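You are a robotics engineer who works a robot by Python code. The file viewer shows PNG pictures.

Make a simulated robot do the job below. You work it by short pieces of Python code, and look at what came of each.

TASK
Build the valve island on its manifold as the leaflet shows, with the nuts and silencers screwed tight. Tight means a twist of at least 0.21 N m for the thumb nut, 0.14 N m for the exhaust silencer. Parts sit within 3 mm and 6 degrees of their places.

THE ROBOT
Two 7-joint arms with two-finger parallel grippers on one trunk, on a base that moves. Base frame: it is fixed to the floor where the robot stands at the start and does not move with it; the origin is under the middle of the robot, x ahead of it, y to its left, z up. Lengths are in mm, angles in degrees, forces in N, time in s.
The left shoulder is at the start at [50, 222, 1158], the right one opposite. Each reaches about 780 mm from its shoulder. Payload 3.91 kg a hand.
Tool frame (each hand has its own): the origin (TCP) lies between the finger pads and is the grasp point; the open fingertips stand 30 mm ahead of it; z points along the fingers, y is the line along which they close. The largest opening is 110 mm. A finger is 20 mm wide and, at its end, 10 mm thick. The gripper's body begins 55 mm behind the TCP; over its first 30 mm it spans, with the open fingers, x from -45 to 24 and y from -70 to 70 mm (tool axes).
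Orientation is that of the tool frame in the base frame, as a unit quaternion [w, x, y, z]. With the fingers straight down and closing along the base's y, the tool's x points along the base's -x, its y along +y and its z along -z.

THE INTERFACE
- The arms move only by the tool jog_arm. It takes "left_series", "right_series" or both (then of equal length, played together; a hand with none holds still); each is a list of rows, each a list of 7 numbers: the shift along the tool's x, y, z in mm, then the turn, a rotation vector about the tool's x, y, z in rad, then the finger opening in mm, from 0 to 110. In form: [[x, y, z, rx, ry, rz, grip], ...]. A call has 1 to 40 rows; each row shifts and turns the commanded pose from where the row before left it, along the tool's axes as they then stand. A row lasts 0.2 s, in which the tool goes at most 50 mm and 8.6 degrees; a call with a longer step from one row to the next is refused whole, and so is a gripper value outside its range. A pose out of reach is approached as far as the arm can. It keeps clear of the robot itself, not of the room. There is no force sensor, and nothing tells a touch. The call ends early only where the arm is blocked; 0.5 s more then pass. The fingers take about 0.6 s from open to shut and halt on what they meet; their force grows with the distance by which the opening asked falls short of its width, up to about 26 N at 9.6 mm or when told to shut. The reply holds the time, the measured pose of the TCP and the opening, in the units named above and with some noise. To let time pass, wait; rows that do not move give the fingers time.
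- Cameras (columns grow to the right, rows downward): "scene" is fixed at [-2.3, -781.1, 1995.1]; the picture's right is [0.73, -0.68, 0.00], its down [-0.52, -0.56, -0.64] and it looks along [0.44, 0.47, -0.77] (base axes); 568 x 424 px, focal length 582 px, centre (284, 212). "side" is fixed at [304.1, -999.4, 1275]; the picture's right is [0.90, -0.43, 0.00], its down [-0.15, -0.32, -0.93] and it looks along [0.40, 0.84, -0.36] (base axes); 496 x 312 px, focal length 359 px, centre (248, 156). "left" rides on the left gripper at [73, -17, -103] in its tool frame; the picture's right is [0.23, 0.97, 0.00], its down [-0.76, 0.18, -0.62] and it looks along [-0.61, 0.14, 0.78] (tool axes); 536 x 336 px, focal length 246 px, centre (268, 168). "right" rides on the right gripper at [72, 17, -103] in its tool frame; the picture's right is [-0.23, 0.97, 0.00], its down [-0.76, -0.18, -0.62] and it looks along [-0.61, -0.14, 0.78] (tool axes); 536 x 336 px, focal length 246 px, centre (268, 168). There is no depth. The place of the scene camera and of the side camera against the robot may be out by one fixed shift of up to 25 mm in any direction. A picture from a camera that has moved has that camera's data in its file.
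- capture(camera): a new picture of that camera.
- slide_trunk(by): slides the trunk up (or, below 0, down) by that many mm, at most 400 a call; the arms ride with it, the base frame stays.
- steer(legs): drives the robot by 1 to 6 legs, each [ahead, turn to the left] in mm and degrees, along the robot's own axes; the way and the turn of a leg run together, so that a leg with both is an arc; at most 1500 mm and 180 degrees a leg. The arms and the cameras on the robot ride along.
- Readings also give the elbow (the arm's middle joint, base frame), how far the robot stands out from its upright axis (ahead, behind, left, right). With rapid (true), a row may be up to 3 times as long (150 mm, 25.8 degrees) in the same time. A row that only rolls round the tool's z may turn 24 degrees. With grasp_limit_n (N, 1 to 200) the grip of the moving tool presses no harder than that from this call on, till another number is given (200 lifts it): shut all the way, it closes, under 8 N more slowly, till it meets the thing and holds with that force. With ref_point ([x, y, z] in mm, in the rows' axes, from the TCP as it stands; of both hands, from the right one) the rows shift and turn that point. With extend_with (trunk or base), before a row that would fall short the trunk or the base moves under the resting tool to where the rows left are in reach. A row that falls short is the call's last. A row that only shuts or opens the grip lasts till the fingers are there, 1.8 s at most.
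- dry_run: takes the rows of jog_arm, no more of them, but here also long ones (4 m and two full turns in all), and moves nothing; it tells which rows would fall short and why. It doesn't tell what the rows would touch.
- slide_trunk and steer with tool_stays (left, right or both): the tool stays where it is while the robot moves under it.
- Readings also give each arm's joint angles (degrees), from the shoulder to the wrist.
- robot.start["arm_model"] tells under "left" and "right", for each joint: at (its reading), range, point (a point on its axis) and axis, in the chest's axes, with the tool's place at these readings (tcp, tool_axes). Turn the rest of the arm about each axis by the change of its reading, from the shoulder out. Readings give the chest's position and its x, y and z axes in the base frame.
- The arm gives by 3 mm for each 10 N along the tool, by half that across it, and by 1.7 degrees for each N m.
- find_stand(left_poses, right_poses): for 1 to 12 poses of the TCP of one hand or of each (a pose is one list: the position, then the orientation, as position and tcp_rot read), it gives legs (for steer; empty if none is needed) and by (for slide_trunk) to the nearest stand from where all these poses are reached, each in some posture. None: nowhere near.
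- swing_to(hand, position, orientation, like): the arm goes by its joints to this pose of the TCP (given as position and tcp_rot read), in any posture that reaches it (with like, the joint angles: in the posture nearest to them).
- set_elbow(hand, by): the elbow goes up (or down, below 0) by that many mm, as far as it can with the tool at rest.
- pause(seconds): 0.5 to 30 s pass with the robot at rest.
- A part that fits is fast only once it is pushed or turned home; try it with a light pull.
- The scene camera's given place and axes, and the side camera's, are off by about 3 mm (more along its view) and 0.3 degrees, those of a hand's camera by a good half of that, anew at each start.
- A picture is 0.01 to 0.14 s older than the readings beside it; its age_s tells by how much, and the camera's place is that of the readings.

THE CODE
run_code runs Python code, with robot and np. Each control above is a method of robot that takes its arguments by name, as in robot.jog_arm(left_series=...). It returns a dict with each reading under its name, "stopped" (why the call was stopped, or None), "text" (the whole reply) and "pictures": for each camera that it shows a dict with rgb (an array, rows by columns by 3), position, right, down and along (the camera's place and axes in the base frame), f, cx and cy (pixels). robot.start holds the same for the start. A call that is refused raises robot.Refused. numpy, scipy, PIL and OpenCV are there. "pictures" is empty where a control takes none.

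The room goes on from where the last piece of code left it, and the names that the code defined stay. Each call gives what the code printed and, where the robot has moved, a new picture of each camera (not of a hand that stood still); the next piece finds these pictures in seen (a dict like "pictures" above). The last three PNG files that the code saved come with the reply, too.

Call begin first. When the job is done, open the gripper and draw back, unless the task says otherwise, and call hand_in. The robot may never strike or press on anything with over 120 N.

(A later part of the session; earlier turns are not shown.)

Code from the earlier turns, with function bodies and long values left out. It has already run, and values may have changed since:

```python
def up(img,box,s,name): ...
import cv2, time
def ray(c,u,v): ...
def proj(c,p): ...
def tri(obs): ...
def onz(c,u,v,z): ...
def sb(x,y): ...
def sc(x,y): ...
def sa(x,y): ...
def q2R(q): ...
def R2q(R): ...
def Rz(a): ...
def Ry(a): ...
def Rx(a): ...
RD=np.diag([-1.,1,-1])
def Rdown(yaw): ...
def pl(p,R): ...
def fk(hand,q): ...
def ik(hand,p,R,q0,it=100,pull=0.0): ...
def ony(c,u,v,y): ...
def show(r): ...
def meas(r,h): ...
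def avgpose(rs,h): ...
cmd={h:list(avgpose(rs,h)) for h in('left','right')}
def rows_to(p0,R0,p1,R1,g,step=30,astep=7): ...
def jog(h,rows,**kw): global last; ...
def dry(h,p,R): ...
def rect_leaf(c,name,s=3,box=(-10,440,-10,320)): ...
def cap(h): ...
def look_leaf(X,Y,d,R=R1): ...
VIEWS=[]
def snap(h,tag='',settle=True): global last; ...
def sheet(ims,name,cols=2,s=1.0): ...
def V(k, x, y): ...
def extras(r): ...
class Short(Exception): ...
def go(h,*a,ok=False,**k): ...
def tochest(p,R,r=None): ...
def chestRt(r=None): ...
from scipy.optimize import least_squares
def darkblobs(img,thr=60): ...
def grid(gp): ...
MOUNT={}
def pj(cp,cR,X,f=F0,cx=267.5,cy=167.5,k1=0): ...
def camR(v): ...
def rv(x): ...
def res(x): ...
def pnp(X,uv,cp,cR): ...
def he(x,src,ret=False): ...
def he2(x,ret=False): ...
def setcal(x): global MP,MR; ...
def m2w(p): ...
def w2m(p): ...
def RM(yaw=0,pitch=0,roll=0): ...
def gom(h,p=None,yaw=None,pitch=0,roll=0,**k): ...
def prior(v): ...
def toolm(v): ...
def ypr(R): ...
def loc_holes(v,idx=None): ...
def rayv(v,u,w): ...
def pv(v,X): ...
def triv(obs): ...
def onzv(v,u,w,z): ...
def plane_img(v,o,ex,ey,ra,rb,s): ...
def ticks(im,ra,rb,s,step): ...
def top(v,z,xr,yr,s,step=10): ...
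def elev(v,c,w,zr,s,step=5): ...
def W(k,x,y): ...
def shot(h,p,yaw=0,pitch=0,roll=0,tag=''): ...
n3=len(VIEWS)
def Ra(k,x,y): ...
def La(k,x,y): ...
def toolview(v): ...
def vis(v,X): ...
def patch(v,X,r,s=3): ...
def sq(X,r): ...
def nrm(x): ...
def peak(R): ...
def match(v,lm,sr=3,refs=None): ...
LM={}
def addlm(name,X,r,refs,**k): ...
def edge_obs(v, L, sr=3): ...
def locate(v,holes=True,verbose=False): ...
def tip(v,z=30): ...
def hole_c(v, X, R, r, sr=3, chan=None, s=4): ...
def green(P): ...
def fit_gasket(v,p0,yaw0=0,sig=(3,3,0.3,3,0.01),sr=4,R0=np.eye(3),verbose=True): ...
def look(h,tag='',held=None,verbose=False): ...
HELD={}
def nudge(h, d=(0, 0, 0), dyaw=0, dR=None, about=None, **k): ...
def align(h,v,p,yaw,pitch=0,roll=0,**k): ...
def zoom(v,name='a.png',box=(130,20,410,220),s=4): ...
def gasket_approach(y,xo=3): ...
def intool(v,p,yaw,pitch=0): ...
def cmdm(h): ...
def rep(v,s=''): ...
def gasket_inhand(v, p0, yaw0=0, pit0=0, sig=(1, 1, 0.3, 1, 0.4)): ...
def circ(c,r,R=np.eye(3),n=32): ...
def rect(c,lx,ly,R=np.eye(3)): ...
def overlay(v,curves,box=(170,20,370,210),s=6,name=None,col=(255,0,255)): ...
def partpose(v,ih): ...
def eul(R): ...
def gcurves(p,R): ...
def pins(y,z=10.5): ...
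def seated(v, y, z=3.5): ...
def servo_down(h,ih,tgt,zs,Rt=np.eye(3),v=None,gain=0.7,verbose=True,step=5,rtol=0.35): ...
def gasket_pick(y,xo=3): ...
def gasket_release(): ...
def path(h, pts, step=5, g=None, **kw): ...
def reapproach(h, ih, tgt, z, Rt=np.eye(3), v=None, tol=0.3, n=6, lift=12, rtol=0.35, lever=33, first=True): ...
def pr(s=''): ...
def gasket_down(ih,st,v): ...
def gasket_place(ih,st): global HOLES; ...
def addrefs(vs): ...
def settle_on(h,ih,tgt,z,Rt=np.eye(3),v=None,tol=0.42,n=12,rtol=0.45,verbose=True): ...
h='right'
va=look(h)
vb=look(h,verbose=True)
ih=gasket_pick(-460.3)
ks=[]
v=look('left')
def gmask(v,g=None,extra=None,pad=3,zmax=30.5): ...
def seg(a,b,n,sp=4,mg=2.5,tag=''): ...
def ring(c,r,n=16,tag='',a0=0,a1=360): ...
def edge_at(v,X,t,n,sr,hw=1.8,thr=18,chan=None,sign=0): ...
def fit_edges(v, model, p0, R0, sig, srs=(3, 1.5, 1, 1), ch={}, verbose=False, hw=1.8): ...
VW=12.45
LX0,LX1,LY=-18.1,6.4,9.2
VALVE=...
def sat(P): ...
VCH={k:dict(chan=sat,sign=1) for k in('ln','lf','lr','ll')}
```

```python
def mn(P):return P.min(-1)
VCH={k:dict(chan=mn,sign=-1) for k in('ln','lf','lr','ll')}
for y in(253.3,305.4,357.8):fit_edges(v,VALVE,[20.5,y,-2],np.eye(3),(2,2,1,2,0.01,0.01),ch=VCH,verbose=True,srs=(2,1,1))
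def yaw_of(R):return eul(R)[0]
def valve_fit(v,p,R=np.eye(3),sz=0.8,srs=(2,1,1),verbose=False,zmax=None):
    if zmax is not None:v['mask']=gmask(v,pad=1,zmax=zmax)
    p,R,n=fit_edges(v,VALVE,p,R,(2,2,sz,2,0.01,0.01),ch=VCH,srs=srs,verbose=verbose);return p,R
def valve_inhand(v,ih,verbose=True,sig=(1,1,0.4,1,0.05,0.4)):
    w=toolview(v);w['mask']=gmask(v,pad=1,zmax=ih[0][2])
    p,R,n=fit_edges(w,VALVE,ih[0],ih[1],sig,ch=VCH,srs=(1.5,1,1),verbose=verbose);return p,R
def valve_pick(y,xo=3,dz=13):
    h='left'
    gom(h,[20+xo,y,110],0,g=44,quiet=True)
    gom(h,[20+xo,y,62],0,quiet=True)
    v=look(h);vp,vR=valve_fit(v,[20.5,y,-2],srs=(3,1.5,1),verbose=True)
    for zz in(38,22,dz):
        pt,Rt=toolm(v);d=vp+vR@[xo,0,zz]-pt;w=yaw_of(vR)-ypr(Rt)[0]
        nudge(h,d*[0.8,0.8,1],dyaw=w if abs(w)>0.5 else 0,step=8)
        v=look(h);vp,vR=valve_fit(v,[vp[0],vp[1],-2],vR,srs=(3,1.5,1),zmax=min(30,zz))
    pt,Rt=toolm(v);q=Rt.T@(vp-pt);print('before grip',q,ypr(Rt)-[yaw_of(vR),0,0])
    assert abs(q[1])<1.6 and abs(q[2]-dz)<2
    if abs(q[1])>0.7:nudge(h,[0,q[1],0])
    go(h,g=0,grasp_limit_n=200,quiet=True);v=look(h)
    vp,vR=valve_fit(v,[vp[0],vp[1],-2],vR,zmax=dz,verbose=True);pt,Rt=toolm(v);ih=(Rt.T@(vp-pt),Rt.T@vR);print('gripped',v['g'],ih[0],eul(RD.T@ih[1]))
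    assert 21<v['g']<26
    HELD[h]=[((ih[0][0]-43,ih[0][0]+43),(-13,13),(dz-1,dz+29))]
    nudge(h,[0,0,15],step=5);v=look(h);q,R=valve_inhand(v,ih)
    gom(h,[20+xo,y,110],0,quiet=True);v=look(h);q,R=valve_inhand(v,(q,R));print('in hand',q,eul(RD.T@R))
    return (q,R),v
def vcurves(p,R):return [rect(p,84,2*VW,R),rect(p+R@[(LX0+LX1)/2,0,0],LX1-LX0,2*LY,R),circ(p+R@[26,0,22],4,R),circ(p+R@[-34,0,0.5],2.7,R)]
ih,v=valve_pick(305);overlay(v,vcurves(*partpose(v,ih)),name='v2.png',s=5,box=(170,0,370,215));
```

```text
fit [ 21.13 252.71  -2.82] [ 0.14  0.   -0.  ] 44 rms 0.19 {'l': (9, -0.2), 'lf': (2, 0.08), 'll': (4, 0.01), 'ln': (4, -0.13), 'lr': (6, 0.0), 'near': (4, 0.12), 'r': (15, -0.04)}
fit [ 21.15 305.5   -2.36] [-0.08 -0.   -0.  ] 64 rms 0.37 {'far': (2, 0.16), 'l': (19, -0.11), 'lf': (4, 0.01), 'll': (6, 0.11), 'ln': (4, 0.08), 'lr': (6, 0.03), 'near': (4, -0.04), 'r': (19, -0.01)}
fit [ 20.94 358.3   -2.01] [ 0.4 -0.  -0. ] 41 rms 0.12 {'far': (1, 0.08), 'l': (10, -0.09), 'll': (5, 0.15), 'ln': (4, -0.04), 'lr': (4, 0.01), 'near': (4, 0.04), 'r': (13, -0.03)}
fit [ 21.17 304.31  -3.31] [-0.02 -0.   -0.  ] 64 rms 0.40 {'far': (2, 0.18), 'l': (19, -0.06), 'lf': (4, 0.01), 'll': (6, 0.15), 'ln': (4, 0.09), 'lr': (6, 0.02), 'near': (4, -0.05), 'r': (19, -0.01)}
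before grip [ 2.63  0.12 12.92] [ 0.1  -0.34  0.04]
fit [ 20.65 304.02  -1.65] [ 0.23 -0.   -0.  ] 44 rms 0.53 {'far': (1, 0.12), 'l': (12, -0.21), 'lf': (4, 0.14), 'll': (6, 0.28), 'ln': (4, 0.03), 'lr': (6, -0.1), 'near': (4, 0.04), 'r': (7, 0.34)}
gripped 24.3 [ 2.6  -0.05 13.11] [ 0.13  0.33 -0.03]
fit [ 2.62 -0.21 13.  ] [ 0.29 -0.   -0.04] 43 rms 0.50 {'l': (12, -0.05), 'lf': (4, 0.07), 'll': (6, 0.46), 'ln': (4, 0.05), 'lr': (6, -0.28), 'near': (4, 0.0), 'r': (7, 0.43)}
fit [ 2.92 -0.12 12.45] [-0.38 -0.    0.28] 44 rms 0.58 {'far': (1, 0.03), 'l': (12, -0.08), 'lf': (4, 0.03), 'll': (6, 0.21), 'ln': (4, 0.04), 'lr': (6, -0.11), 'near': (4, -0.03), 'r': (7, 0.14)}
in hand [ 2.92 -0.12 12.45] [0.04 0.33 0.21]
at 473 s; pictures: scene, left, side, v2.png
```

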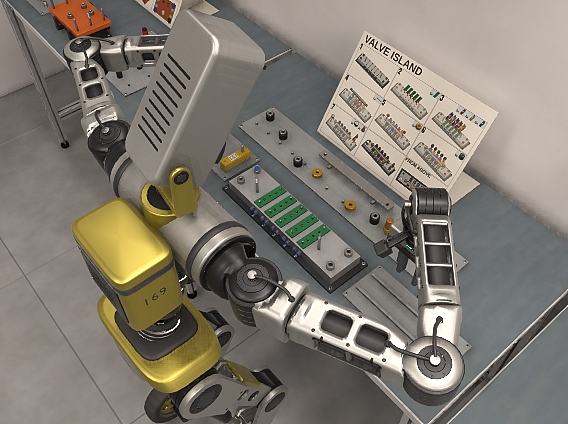

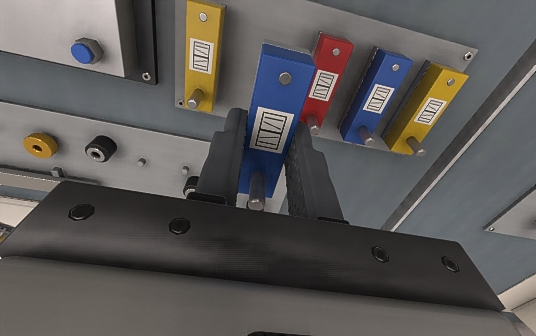

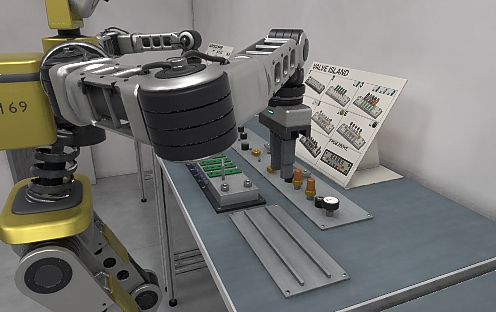

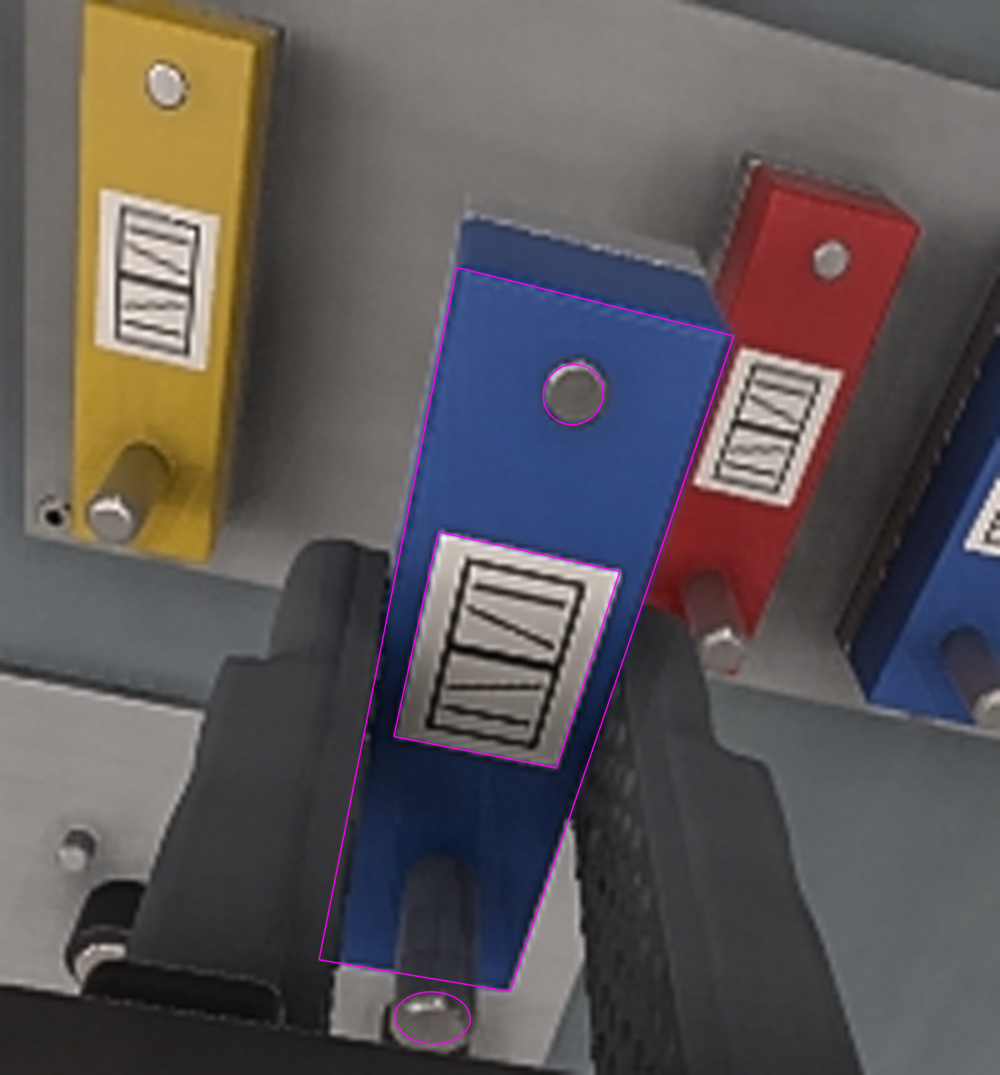

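```python
VALVE_ALL=list(VALVE)
VALVE_H=[m for m in VALVE if m[3]!='r']
def valve_inhand(v,ih,verbose=True,sig=(1,0.3,0.5,0.4,0.02,0.3),srs=(1.5,1,1)):
    w=toolview(v);w['mask']=gmask(v,pad=1,zmax=ih[0][2])
    p,R,n=fit_edges(w,VALVE_H,ih[0],ih[1],sig,ch=VCH,srs=srs,verbose=verbose);return p,R
ih0=(np.array([2.6,-0.05,13.1]),RD.copy())
for w in VIEWS[-3:]:q,R=valve_inhand(w,ih0);print(q,eul(RD.T@R))
ih=(q,R)
def drop_lms(st):
    for k in list(LM):
        if k.startswith('g%d_'%st):LM.pop(k)
def valve_hover(ih,st):
    h='left';y=80-40*(st-1);drop_lms(st)
    gom(h,[ih[0][0],y,110],0,quiet=True)
    gom(h,[ih[0][0],y,ih[0][2]+48],0,quiet=True,step=15)
    return settle_on(h,ih,[0,y],42)
def valve_down(ih,st,v,zs=(38,36,34,32)):
    h='left';y=80-40*(st-1);p,R=partpose(v,ih);z0=cmdm(h)[0][2]-p[2]
    for z in zs:
        dz=z-(cmdm(h)[0][2]-z0)
        nudge(h,[0,0,dz],step=2);v=look(h);p,R=partpose(v,ih)
        q,Rq=valve_inhand(v,ih,False,sig=(1,1,1,1,0.02,2));e=eul(ih[1].T@Rq)
        print('down',z,p-[0,y,z],eul(R),v['g'],'slip',q-ih[0],e,v['nlm'])
        if np.linalg.norm(q-ih[0])>1.2 or np.abs(e).max()>1.5 or p[2]-z>1.8:overlay(v,vcurves(p,R),name='stuck.png');raise Exception('slip')
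    return v
v=valve_hover(ih,1);v=valve_down(ih,1,v)
overlay(v,vcurves(*partpose(v,ih)),name='v2.png',s=4,box=(130,0,430,215));
```

```text
fit [ 2.45 -0.03 13.38] [ 0.17 -0.   -0.53] 37 rms 0.35 {'far': (1, -0.06), 'l': (12, -0.18), 'lf': (4, 0.14), 'll': (6, 0.36), 'ln': (4, -0.0), 'lr': (6, -0.1), 'near': (4, 0.04)}
[ 2.45 -0.03 13.38] [ 0.17 -0.   -0.53]
fit [ 2.24 -0.01 13.65] [ 0.05 -0.   -1.3 ] 36 rms 0.33 {'l': (12, -0.13), 'lf': (4, 0.04), 'll': (6, 0.4), 'ln': (4, -0.02), 'lr': (6, -0.08), 'near': (4, 0.01)}
[ 2.24 -0.01 13.65] [ 0.05 -0.   -1.3 ]
fit [ 2.83 -0.01 12.64] [-0.25 -0.    0.01] 37 rms 0.46 {'far': (1, -0.05), 'l': (12, -0.04), 'lf': (4, 0.06), 'll': (6, 0.11), 'ln': (4, 0.02), 'lr': (6, 0.01), 'near': (4, -0.01)}
[ 2.83 -0.01 12.64] [-0.25 -0.    0.01]
 appr 0 err [-0.81  3.17  6.81] [-0.12 -0.09 -0.01] (14, 24)
 appr 1 err [-0.16  0.67 -0.05] [-0.12 -0.1  -0.05] (14, 24)
 appr 2 err [ 0.67  0.11 -0.31] [-0.12 -0.09 -0.08] (14, 22)
 appr 3 err [ 0.27  0.54 -0.37] [-0.11 -0.11 -0.02] (14, 23)
 appr 4 err [ 0.94 -0.22 -0.45] [-0.11 -0.08 -0.07] (14, 23)
 appr 5 err [ 0.65  0.2  -0.26] [-0.12 -0.1  -0.07] (14, 22)
 appr 6 err [-0.07  0.36  0.63] [-0.11 -0.09 -0.05] (14, 23)
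down 38 [ 0.32  0.31 -0.92] [-0.12 -0.1  -0.06] 24.3 slip [-0.13 -0.01  0.2 ] [ 0.08 -0.   -0.59] (14, 20)
down 36 [ 0.31  0.56 -0.06] [-0.14 -0.2  -0.23] 24.3 slip [-0.13 -0.02  0.2 ] [ 0.1  -0.   -0.56] (14, 18)
down 34 [ 0.22  0.16 -0.58] [-0.12 -0.04 -0.16] 24.3 slip [-0.04 -0.01  0.1 ] [ 0.18 -0.   -0.1 ] (14, 18)
down 32 [0.26 0.17 0.36] [-0.14 -0.15 -0.09] 24.3 slip [-0.   -0.02  0.02] [ 0.15 -0.   -0.06] (14, 18)
at 491 s; pictures: scene, left, side, v2.png
```

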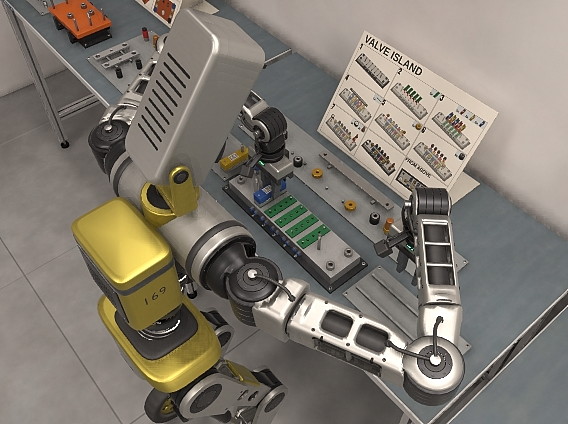

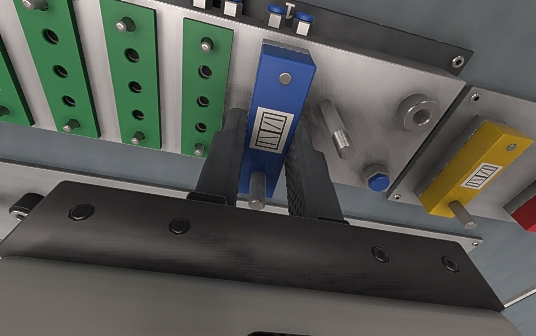

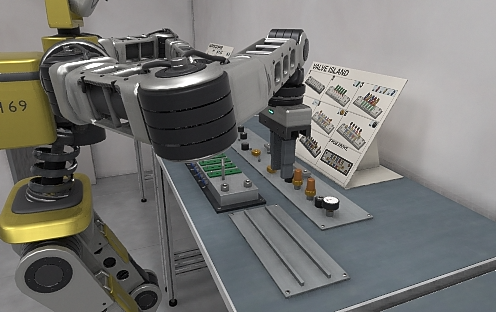

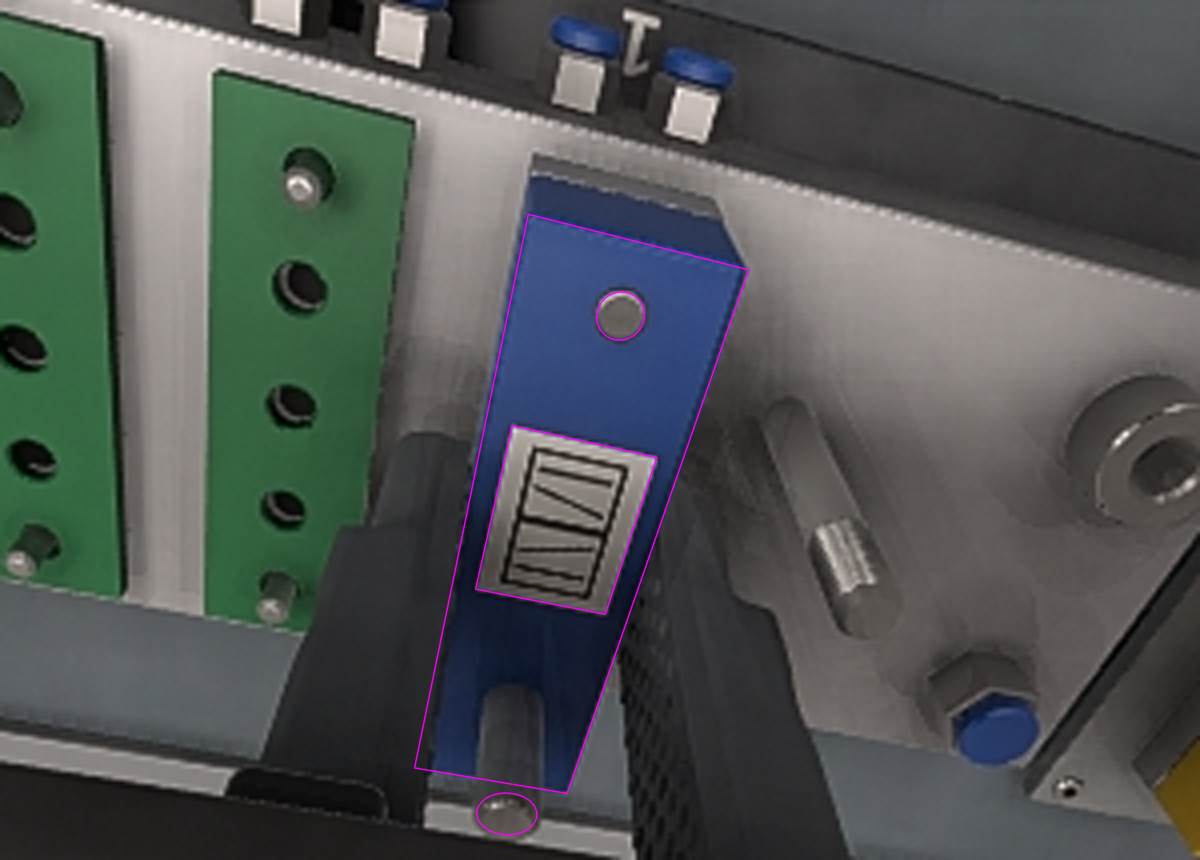

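```python
def press(h,ih,n=2,dz=-1.2):
    for k in range(n):
        nudge(h,[0,0,dz]);v=look(h);p,R=partpose(v,ih);print('press',p,eul(R),'cmd',cmdm(h)[0][2]-ih[0][2])
    return v
def valve_release(st,back=1.5):
    h='left';nudge(h,[0,0,back]);go(h,g=30,quiet=True);HELD[h]=None
    nudge(h,[0,0,24],step=6);v=look(h);y=80-40*(st-1)
    p,R=valve_fit(v,[0,y,32],verbose=True,sz=1.5);VPOS[st]=p;addrefs([v])
    nudge(h,[0,0,45]);return v
VPOS={}
v=press('left',ih,3);v=valve_release(1,2.5)
overlay(v,vcurves(VPOS[1],np.eye(3)),name='v2.png',s=4,box=(130,0,430,215));
```

```text
press [ 0.29 80.14 32.33] [-0.13 -0.15 -0.08] cmd 29.89216227594479
press [ 0.28 80.06 32.35] [-0.13 -0.03 -0.09] cmd 28.692162275944746
press [ 0.29 80.09 32.33] [-0.13 -0.12 -0.09] cmd 27.4921622759447
fit [ 0.31 80.05 32.06] [ 0.38 -0.    0.  ] 52 rms 0.34 {'far': (2, -0.05), 'l': (16, -0.16), 'lf': (4, 0.0), 'll': (6, 0.25), 'ln': (4, 0.02), 'lr': (6, -0.2), 'near': (4, -0.02), 'r': (10, 0.14)}
at 497 s; pictures: scene, left, side, v2.png
```

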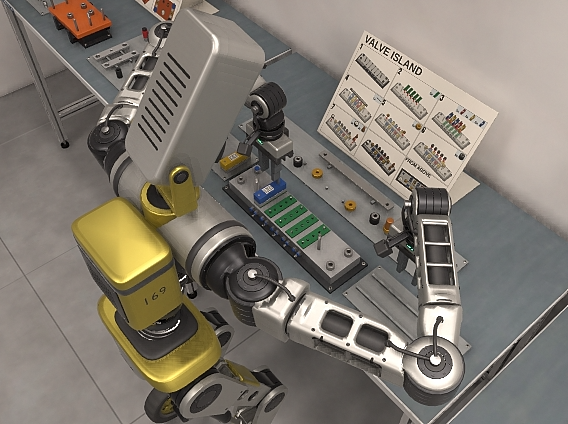

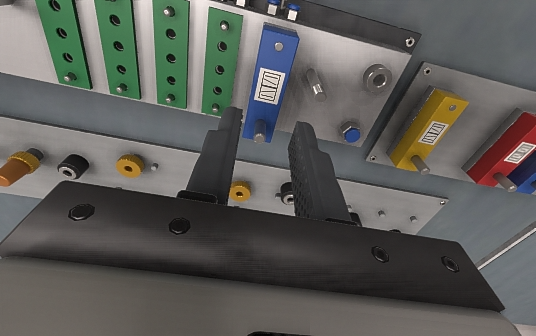

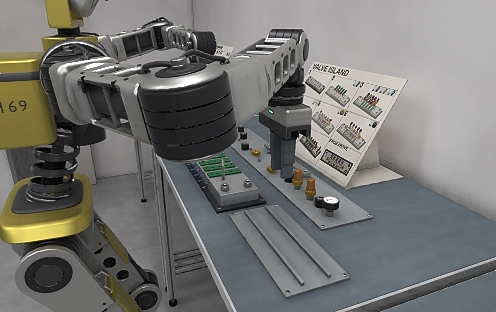

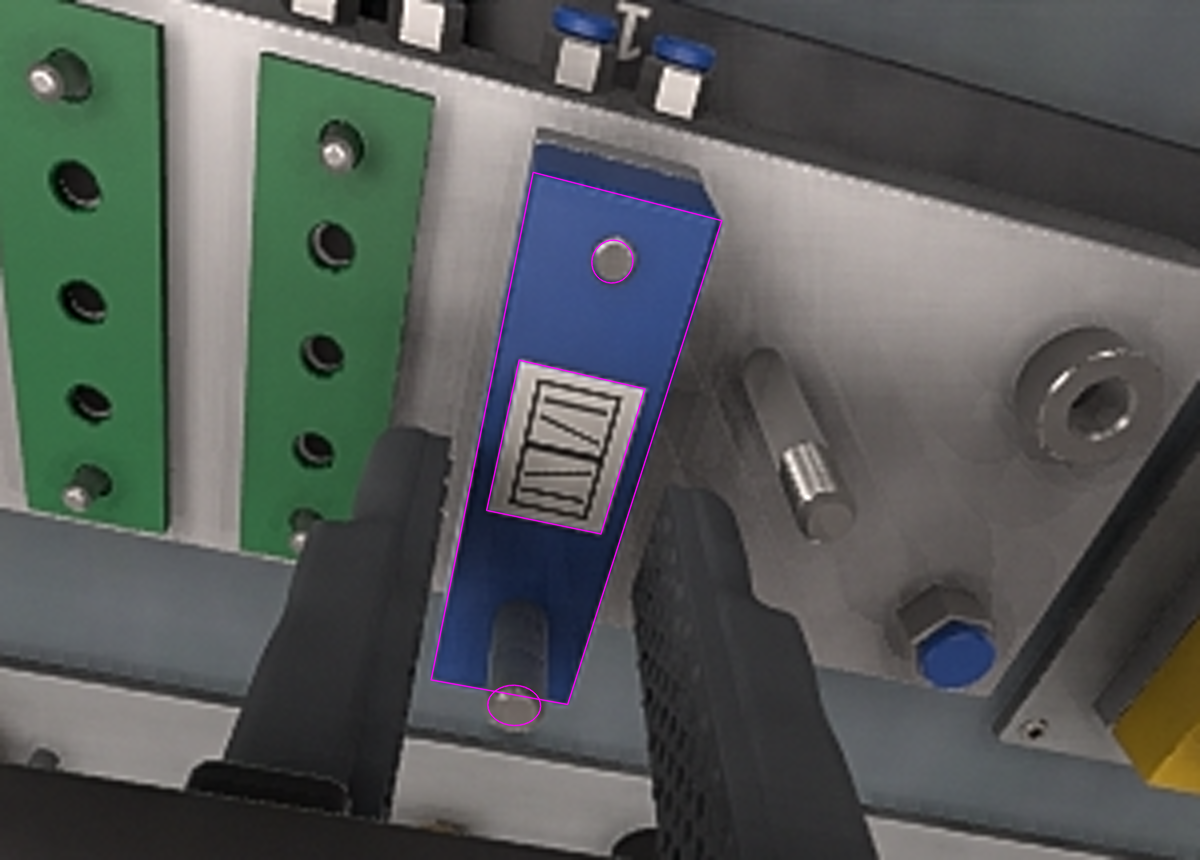

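```python
def add_valve_lms(st,v):
    p=VPOS[st];v['mask']=gmask(v,pad=1)
    addlm('lab%d'%st,[p[0]-8,p[1],32.15],8,[v],amax=45,sig=0.25);addlm('btn%d'%st,[p[0]-34,p[1],32.5],5,[v],amax=45,sig=0.3)
    print(len(LM['lab%d'%st]['refs']),len(LM['btn%d'%st]['refs']))
add_valve_lms(1,v)
def do_valve(ytray,st):
    ih,v=valve_pick(ytray)
    v=valve_hover(ih,st);v=valve_down(ih,st,v);v=press('left',ih,2);p,R=partpose(v,ih)
    assert abs(p[2]-32.2)<1.0
    return ih,v
ih,v=do_valve(252.3,2);v=valve_release(2,1.8);add_valve_lms(2,v)
overlay(v,vcurves(VPOS[2],np.eye(3)),name='v3.png',s=4,box=(130,0,430,215));
```

```text
1 1
fit [ 20.38 251.72  -1.64] [ 0.06 -0.   -0.  ] 64 rms 0.15 {'far': (2, 0.12), 'l': (19, -0.05), 'lf': (4, -0.06), 'll': (6, 0.13), 'ln': (4, -0.1), 'lr': (6, -0.13), 'near': (4, 0.04), 'r': (19, 0.02)}
before grip [ 2.69 -0.62 13.13] [-0.06 -0.15  0.04]
fit [ 20.44 253.16  -1.08] [ 0.16 -0.    0.  ] 44 rms 0.37 {'far': (1, -0.18), 'l': (12, -0.07), 'lf': (4, -0.06), 'll': (6, 0.18), 'ln': (4, -0.13), 'lr': (6, -0.23), 'near': (4, 0.04), 'r': (7, 0.3)}
gripped 24.5 [ 2.76 -0.15 12.94] [ 0.21  0.15 -0.04]
fit [ 2.55 -0.04 13.34] [-0.19 -0.   -0.11] 37 rms 0.26 {'far': (1, 0.01), 'l': (12, -0.17), 'lf': (4, 0.01), 'll': (6, 0.15), 'ln': (4, -0.1), 'lr': (6, -0.13), 'near': (4, 0.1)}
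fit [ 2.53 -0.01 13.41] [-0.02 -0.   -0.01] 37 rms 0.24 {'far': (1, -0.17), 'l': (12, -0.13), 'lf': (4, 0.05), 'll': (6, 0.13), 'ln': (4, -0.13), 'lr': (6, -0.09), 'near': (4, 0.11)}
in hand [ 2.53 -0.01 13.41] [ 0.01  0.15 -0.16]
 appr 0 err [-0.2   4.52  7.67] [ 0.17  0.1  -0.22] (17, 29)
 appr 1 err [ 0.12 -1.04 -0.9 ] [ 0.17  0.11 -0.24] (17, 27)
 appr 2 err [-0.32  0.25 -0.15] [ 0.15  0.06 -0.25] (17, 25)
down 38 [-0.05  0.25  0.81] [ 0.27 -0.06 -0.34] 24.5 slip [-0.09  0.    0.1 ] [-0.32 -0.   -0.38] (15, 25)
down 36 [-0.15  0.31  2.87] [ 0.33 -0.11 -0.48] 24.5 slip [-0.1   0.01  0.11] [-0.33 -0.   -0.44] (15, 24)
Traceback (most recent call last):
  File "code53", line 12, in <module>
    ih,v=do_valve(252.3,2);v=valve_release(2,1.8);add_valve_lms(2,v)
         ~~~~~~~~^^^^^^^^^
  File "code53", line 9, in do_valve
    v=valve_hover(ih,st);v=valve_down(ih,st,v);v=press('left',ih,2);p,R=partpose(v,ih)
                           ~~~~~~~~~~^^^^^^^^^
  File "code51", line 25, in valve_down
    if np.linalg.norm(q-ih[0])>1.2 or np.abs(e).max()>1.5 or p[2]-z>1.8:overlay(v,vcurves(p,R),name='stuck.png');raise Exception('slip')
                                                                                                                 ^^^^^^^^^^^^^^^^^^^^^^^
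Exception: slip
at 518 s; pictures: scene, left, side, stuck.png
```

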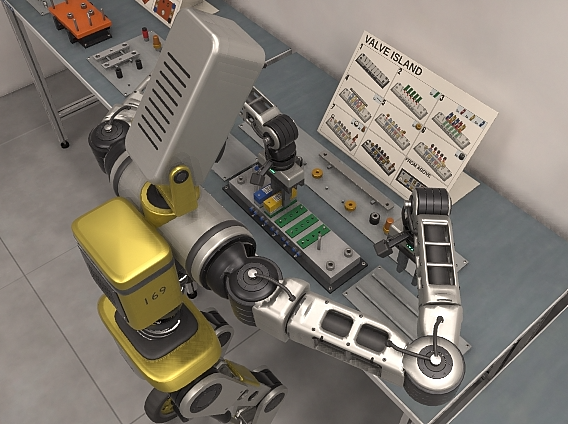

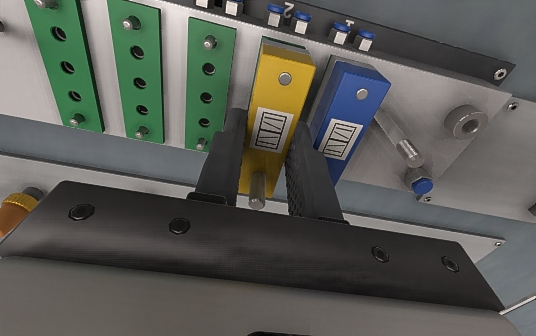

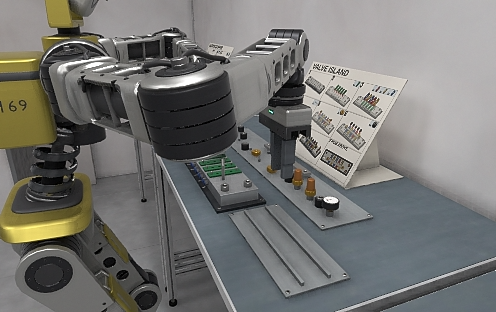

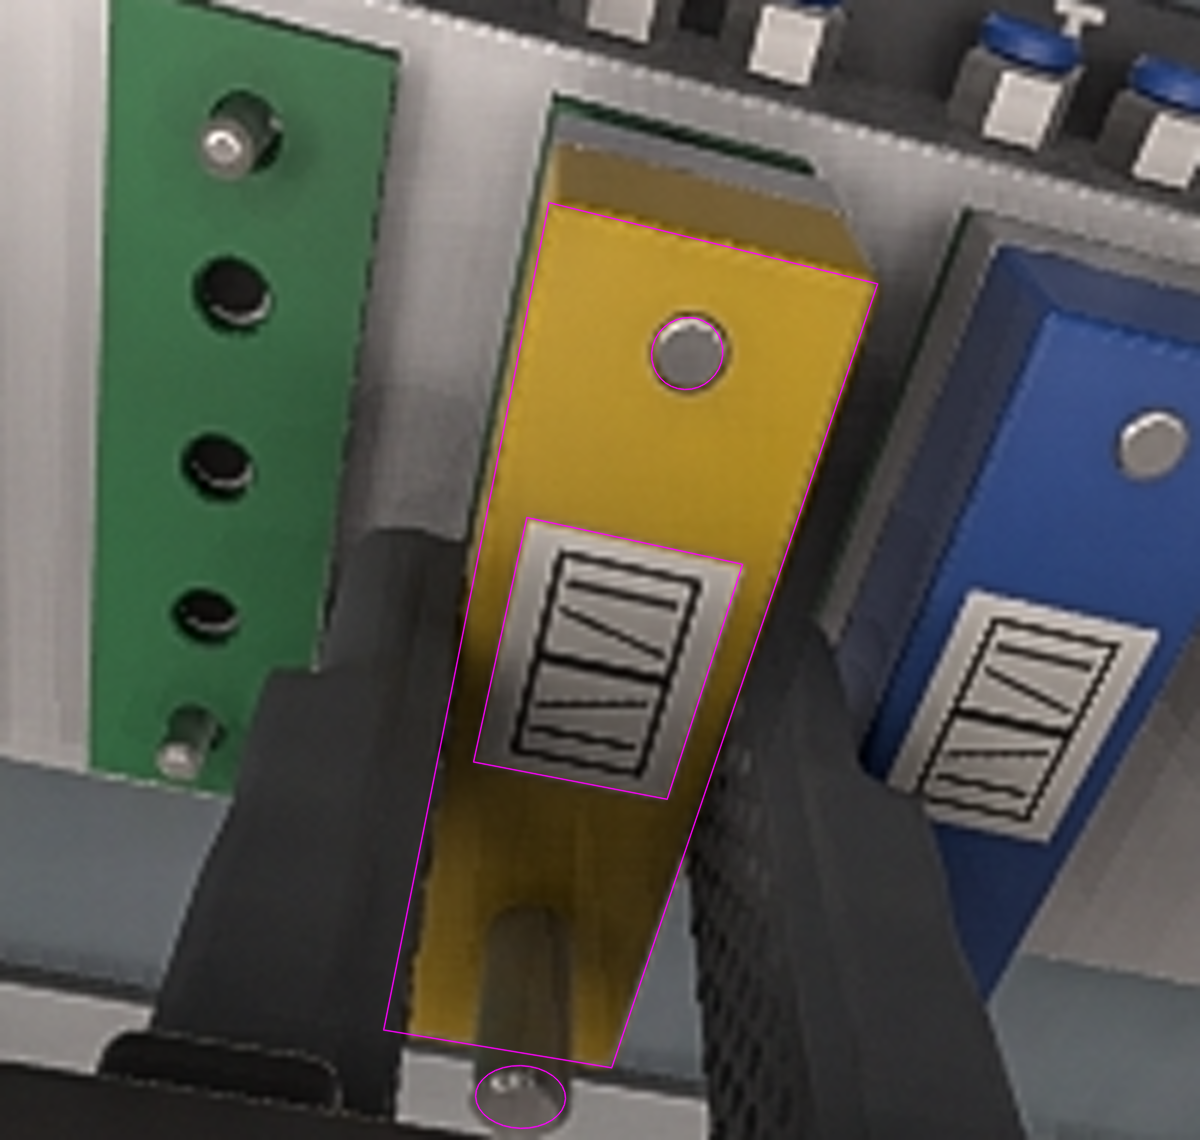

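```python
ih=valve_inhand(VIEWS[-3],(np.array([2.53,-0.01,13.41]),RD.copy()))
print(ih[0],eul(RD.T@ih[1]))
h='left'
def st_(ih,h='left'):
    v=look(h);p,R=partpose(v,ih);print(p,eul(R),'cmd',w2m(cmd[h][0]+cmd[h][1]@ih[0]));return v,p
st_(ih)
nudge(h,[0,-1.0,1.0]);v,p=st_(ih)
```

```text
fit [ 2.55 -0.02 13.34] [-0.2  -0.   -0.11] 36 rms 0.21 {'l': (12, -0.1), 'lf': (4, 0.02), 'll': (6, 0.1), 'ln': (4, -0.13), 'lr': (6, -0.09), 'near': (4, 0.13)}
[ 2.55 -0.02 13.34] [-0.2  -0.   -0.11]
[-0.19 40.29 38.96] [ 0.12 -0.26 -0.45] cmd [ 0.1  36.11 35.12]
[-0.15 39.89 38.92] [-0.01  0.03 -0.45] cmd [ 0.1  35.11 36.12]
at 519 s; pictures: scene, side
```

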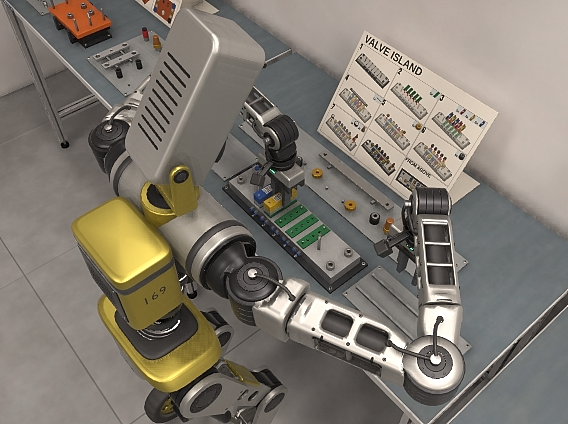

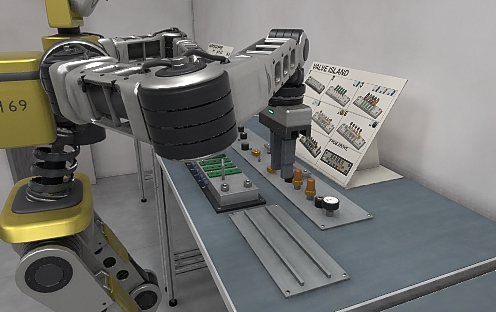

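```python
p,R=partpose(v,ih)
cur=[rect(p,84,2*VW,R),rect(p+R@[0,0,-28],84,2*VW,R)]
im=overlay(v,cur,box=(245,25,325,75),s=16)
im2=overlay(v,[rect([0,40,4],84,24.9),rect([0,40,0],84,24.9),rect([0,0,4],84,24.9),circ([-33,0,11],2)],box=(185,10,325,75),s=9)
sheet([im,im2],'dbg.png',1)
locate(v,verbose=True);
```

```text
loc (17, 25) [-0.01  0.32  0.17  0.03  0.11 -0.04] {'s_mnl': 0.05, 's_vnr': 0.17, 's_vfr': 0.11, 'portG': 0.22, 'plug': 0.45, 'fit0': 0.41, 'g3_-33': 0.22, 'g3_-18': 0.27, 'g3_0': 0.22, 'g4_-33': 0.07, 'g4_-18': 0.05, 'g4_0': 0.13, 'g4_18': 0.02, 'g5_-18': 0.03, 'g5_0': 0.06, 'g5_18': 0.12, 'btn1': 0.97}
at 519 s; pictures: dbg.png
```

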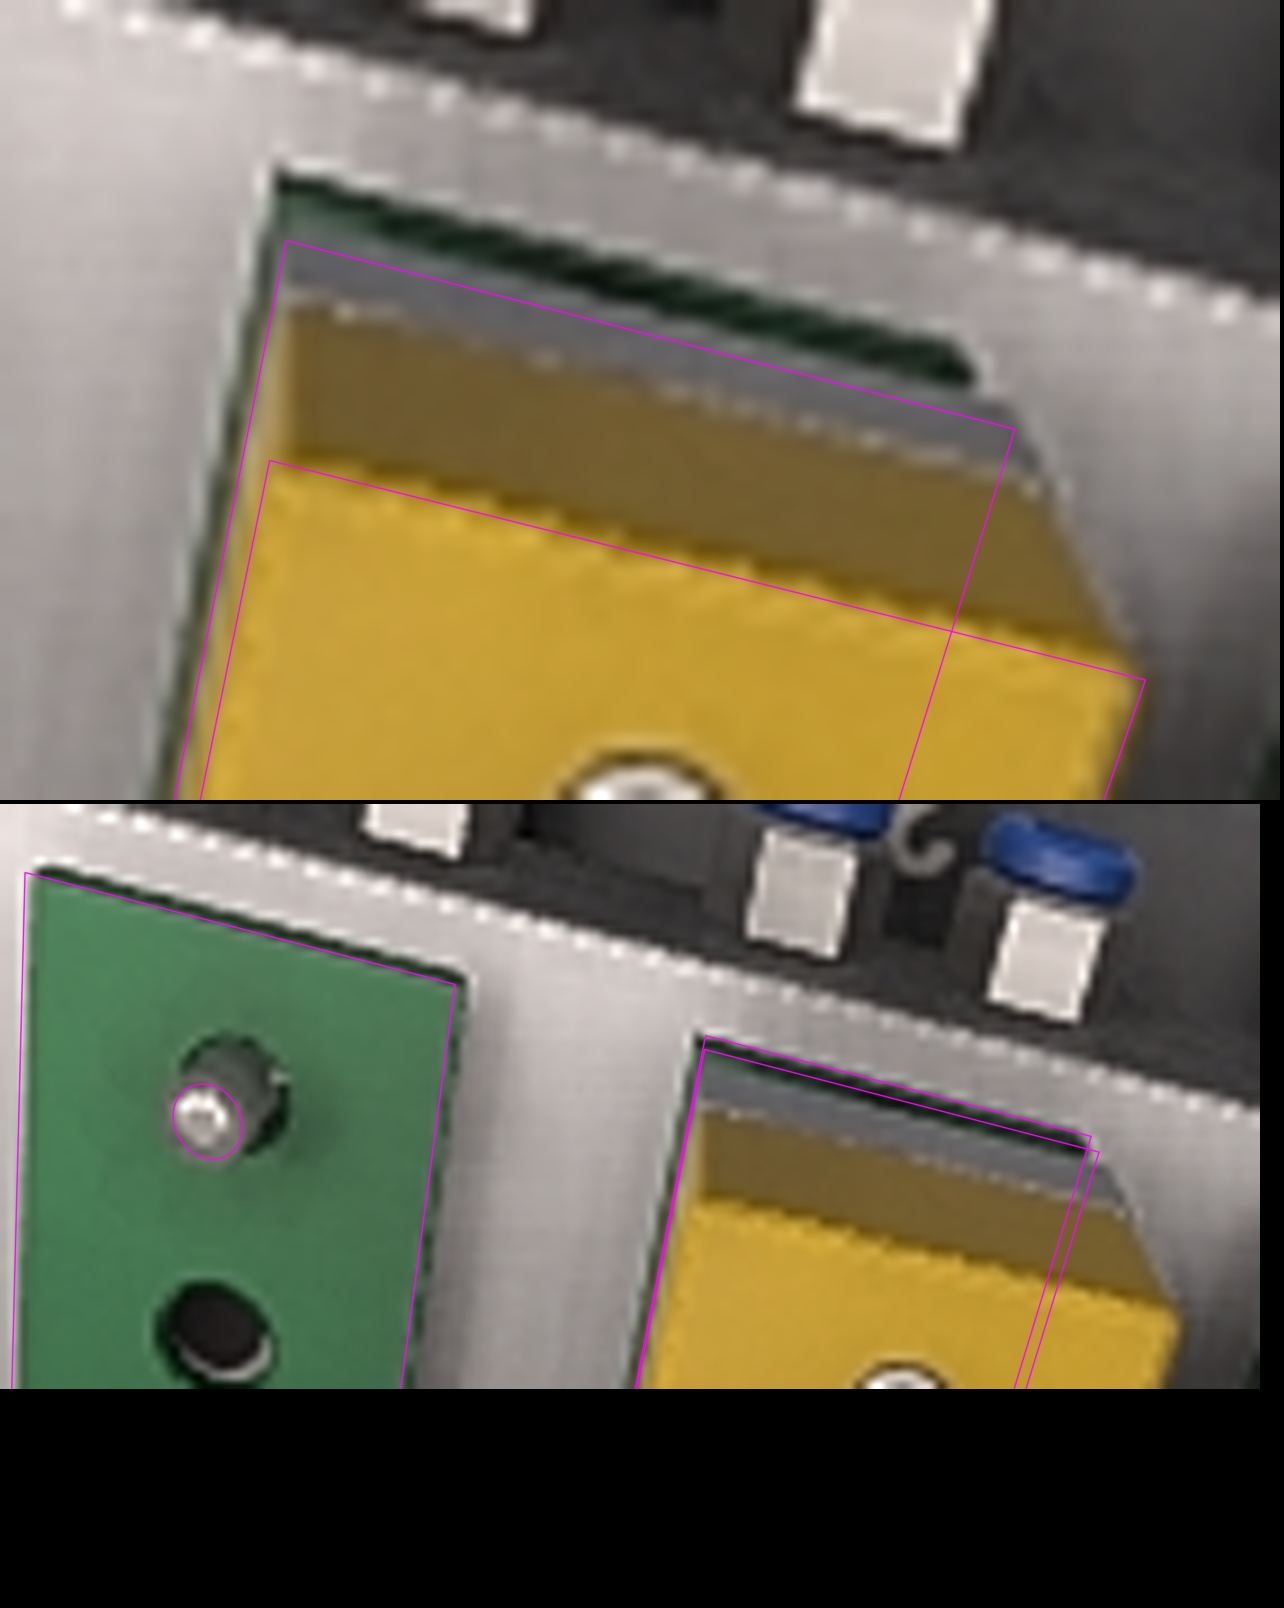

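```python
nudge(h,[1.0,0.2,0]);v,p=st_(ih)
if p[2]>38.3:
    nudge(h,[0.8,0,0]);v,p=st_(ih)
```

```text
[-0.07 40.13 38.81] [ 0.05 -0.22 -0.26] cmd [ 1.1  35.31 36.12]
[ 0.16 40.2  37.38] [-0.04 -0.08 -0.28] cmd [ 1.9  35.31 36.12]
at 521 s; pictures: scene, side
```

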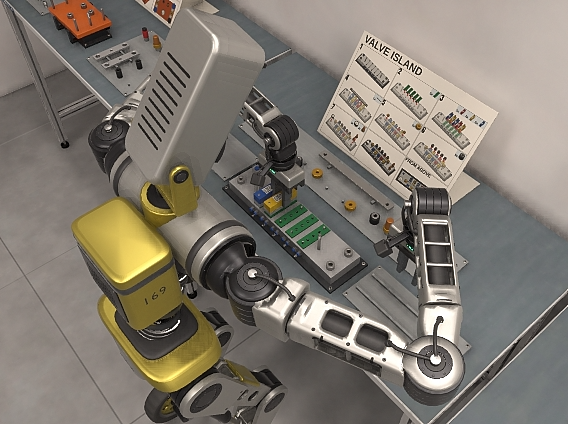

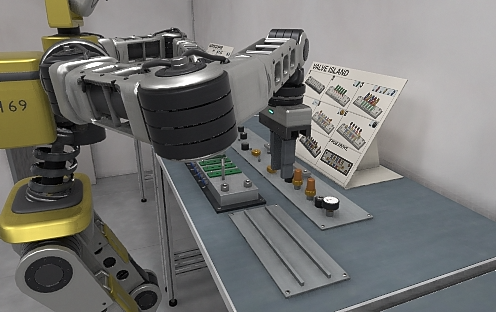

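```python
nudge(h,[-0.5,0,-2]);v,p=st_(ih)
nudge(h,[0,0,-2]);v,p=st_(ih)
nudge(h,[0,0,-2]);v,p=st_(ih)
v=press('left',ih,2);p,R=partpose(v,ih);assert abs(p[2]-32.2)<1
v=valve_release(2,2.5);add_valve_lms(2,v)
LM.pop('btn1');LM.pop('btn2')
def valve_hover(ih,st):
    h='left';y=80-40*(st-1);drop_lms(st)
    gom(h,[ih[0][0],y,110],0,quiet=True)
    gom(h,[ih[0][0],y-3,ih[0][2]+48],0,quiet=True,step=15)
    return settle_on(h,ih,[0.55,y+0.1],42)
overlay(v,vcurves(VPOS[2],np.eye(3)),name='v3.png',s=4,box=(130,0,430,215));
```

```text
[ 0.14 40.25 35.6 ] [-0.04 -0.2  -0.39] cmd [ 1.4  35.31 34.12]
[ 0.27 40.28 33.12] [-0.05 -0.08 -0.21] cmd [ 1.4  35.31 32.12]
[ 0.25 40.25 32.44] [-0.04 -0.08 -0.21] cmd [ 1.4  35.31 30.12]
press [ 0.13 39.97 32.49] [-0.06 -0.02 -0.23] cmd 28.92154369634376
press [ 0.12 40.   32.48] [-0.06 -0.07 -0.25] cmd 27.721543696343716
fit [ 0.08 39.91 32.37] [ 0.14 -0.   -0.  ] 52 rms 0.34 {'far': (2, 0.05), 'l': (19, -0.11), 'lf': (4, -0.01), 'll': (6, 0.18), 'ln': (4, -0.11), 'lr': (6, -0.2), 'near': (4, 0.07), 'r': (7, 0.24)}
1 1
at 529 s; pictures: scene, left, side, v3.png
```

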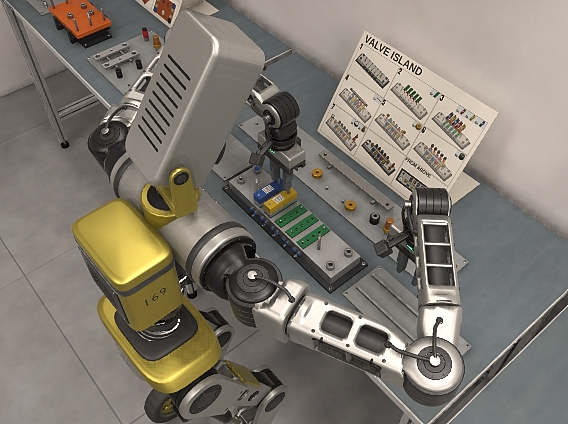

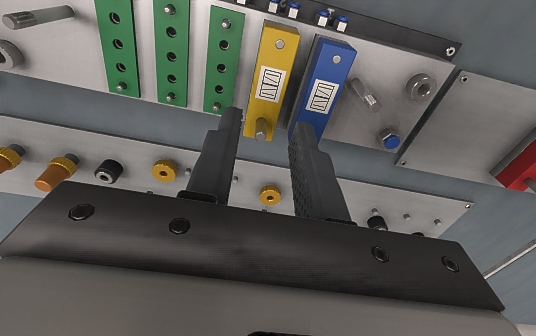

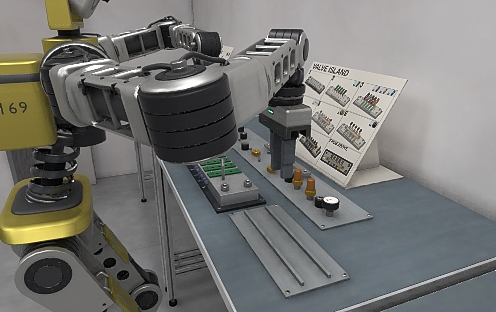

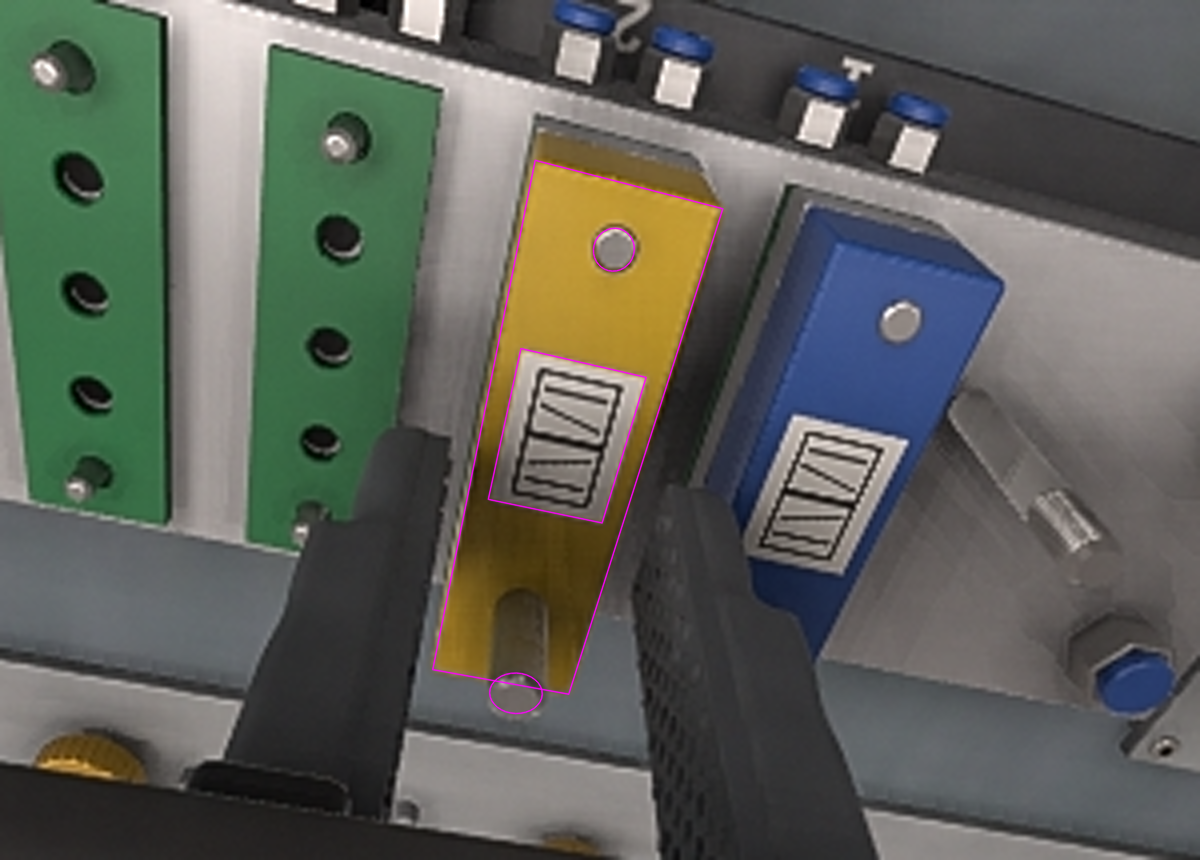

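```python
def add_valve_lms(st,v):
    p=VPOS[st];v['mask']=gmask(v,pad=1)
    addlm('lab%d'%st,[p[0]-10,p[1],32.3],6,[v],amax=45,sig=0.25)
add_valve_lms(2,v)
def valve_down(ih,st,v,zs=(37.5,36,34,32)):
    h='left';y=80-40*(st-1);p,R=partpose(v,ih);z0=cmdm(h)[0][2]-p[2]
    for z in zs:
        dz=z-(cmdm(h)[0][2]-z0)
        nudge(h,[0,0,dz],step=2)
        for tr in range(5):
            v=look(h);p,R=partpose(v,ih)
            q,Rq=valve_inhand(v,ih,False,sig=(1,1,1,1,0.02,2));e=eul(ih[1].T@Rq)
            print('down',z,p-[0,y,z],eul(R),v['g'],'slip',q-ih[0],e,v['nlm'])
            if np.linalg.norm(q-ih[0])>1.5 or np.abs(e).max()>2:overlay(v,vcurves(p,R),name='stuck.png');raise Exception('slip')
            if not(z<37 and p[2]>38):break
            d=np.array([0.6-p[0],y+0.05-p[1]]);d=d/np.linalg.norm(d)*0.9;nudge(h,[d[0],d[1],0])
        else:raise Exception('stuck')
    return v
ih,v=do_valve(409,3);v=valve_release(3,2.0);add_valve_lms(3,v)
overlay(v,vcurves(VPOS[3],np.eye(3)),name='v3.png',s=3,box=(130,0,430,215));
```

```text
fit [ 20.12 408.1   -3.06] [-0.12 -0.   -0.  ] 64 rms 0.39 {'far': (2, 0.08), 'l': (19, -0.11), 'lf': (4, 0.02), 'll': (6, 0.15), 'ln': (4, 0.08), 'lr': (6, 0.01), 'near': (4, -0.02), 'r': (19, -0.01)}
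before grip [ 3.05  0.06 13.65] [ 0.14 -0.05  0.01]
fit [ 20.34 408.1   -2.74] [ 0.28 -0.   -0.  ] 44 rms 0.53 {'far': (1, 0.07), 'l': (12, -0.17), 'lf': (4, 0.11), 'll': (6, 0.27), 'ln': (4, 0.03), 'lr': (6, -0.09), 'near': (4, 0.03), 'r': (7, 0.45)}
gripped 24.2 [ 2.99 -0.02 13.85] [ 0.14  0.05 -0.  ]
fit [ 2.86 -0.   14.11] [ 0.03 -0.   -0.34] 37 rms 0.32 {'far': (1, -0.06), 'l': (12, -0.16), 'lf': (4, 0.12), 'll': (6, 0.31), 'ln': (4, 0.01), 'lr': (6, -0.1), 'near': (4, 0.03)}
fit [ 3.07  0.06 13.68] [-0.43 -0.    0.16] 37 rms 0.16 {'far': (1, -0.22), 'l': (12, -0.04), 'lf': (4, 0.05), 'll': (6, 0.08), 'ln': (4, 0.02), 'lr': (6, 0.04), 'near': (4, -0.02)}
in hand [ 3.07  0.06 13.68] [-0.27  0.06 -0.19]
 appr 0 err [-0.49 -0.01  6.71] [-0.15 -0.03 -0.21] (13, 33)
 appr 1 err [ 1.13 -0.26 -0.05] [-0.12 -0.03 -0.21] (12, 32)
 appr 2 err [-0.37  0.76  1.45] [-0.14 -0.04 -0.21] (13, 33)
 appr 3 err [0.19 0.42 0.88] [-0.15 -0.04 -0.23] (13, 32)
down 37.5 [ 0.46  0.45 -0.35] [-0.15 -0.21 -0.35] 24.2 slip [-0.06 -0.04  0.12] [ 0.16 -0.    0.04] (12, 30)
down 36 [ 0.54  0.4  -0.34] [-0.14 -0.08 -0.23] 24.2 slip [-0.13 -0.04  0.24] [ 0.23 -0.   -0.05] (12, 27)
down 34 [ 0.56  0.41 -0.78] [-0.15 -0.08 -0.26] 24.2 slip [-0.17 -0.04  0.33] [ 0.24 -0.   -0.16] (12, 26)
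down 32 [0.6  0.44 0.18] [-0.18 -0.11 -0.3 ] 24.2 slip [-0.2  -0.03  0.38] [ 0.24 -0.   -0.25] (12, 26)
press [ 0.61  0.43 32.17] [-0.18 -0.11 -0.3 ] cmd 28.682860390811307
press [ 0.6   0.43 32.17] [-0.18 -0.11 -0.3 ] cmd 27.48286039081126
fit [ 0.69  0.18 31.79] [ 0.48 -0.   -0.  ] 53 rms 0.27 {'far': (2, 0.09), 'l': (19, -0.15), 'lf': (4, 0.01), 'll': (6, 0.29), 'ln': (4, 0.04), 'lr': (6, -0.18), 'near': (4, -0.01), 'r': (8, 0.07)}
at 561 s; pictures: scene, left, side, v3.png
```

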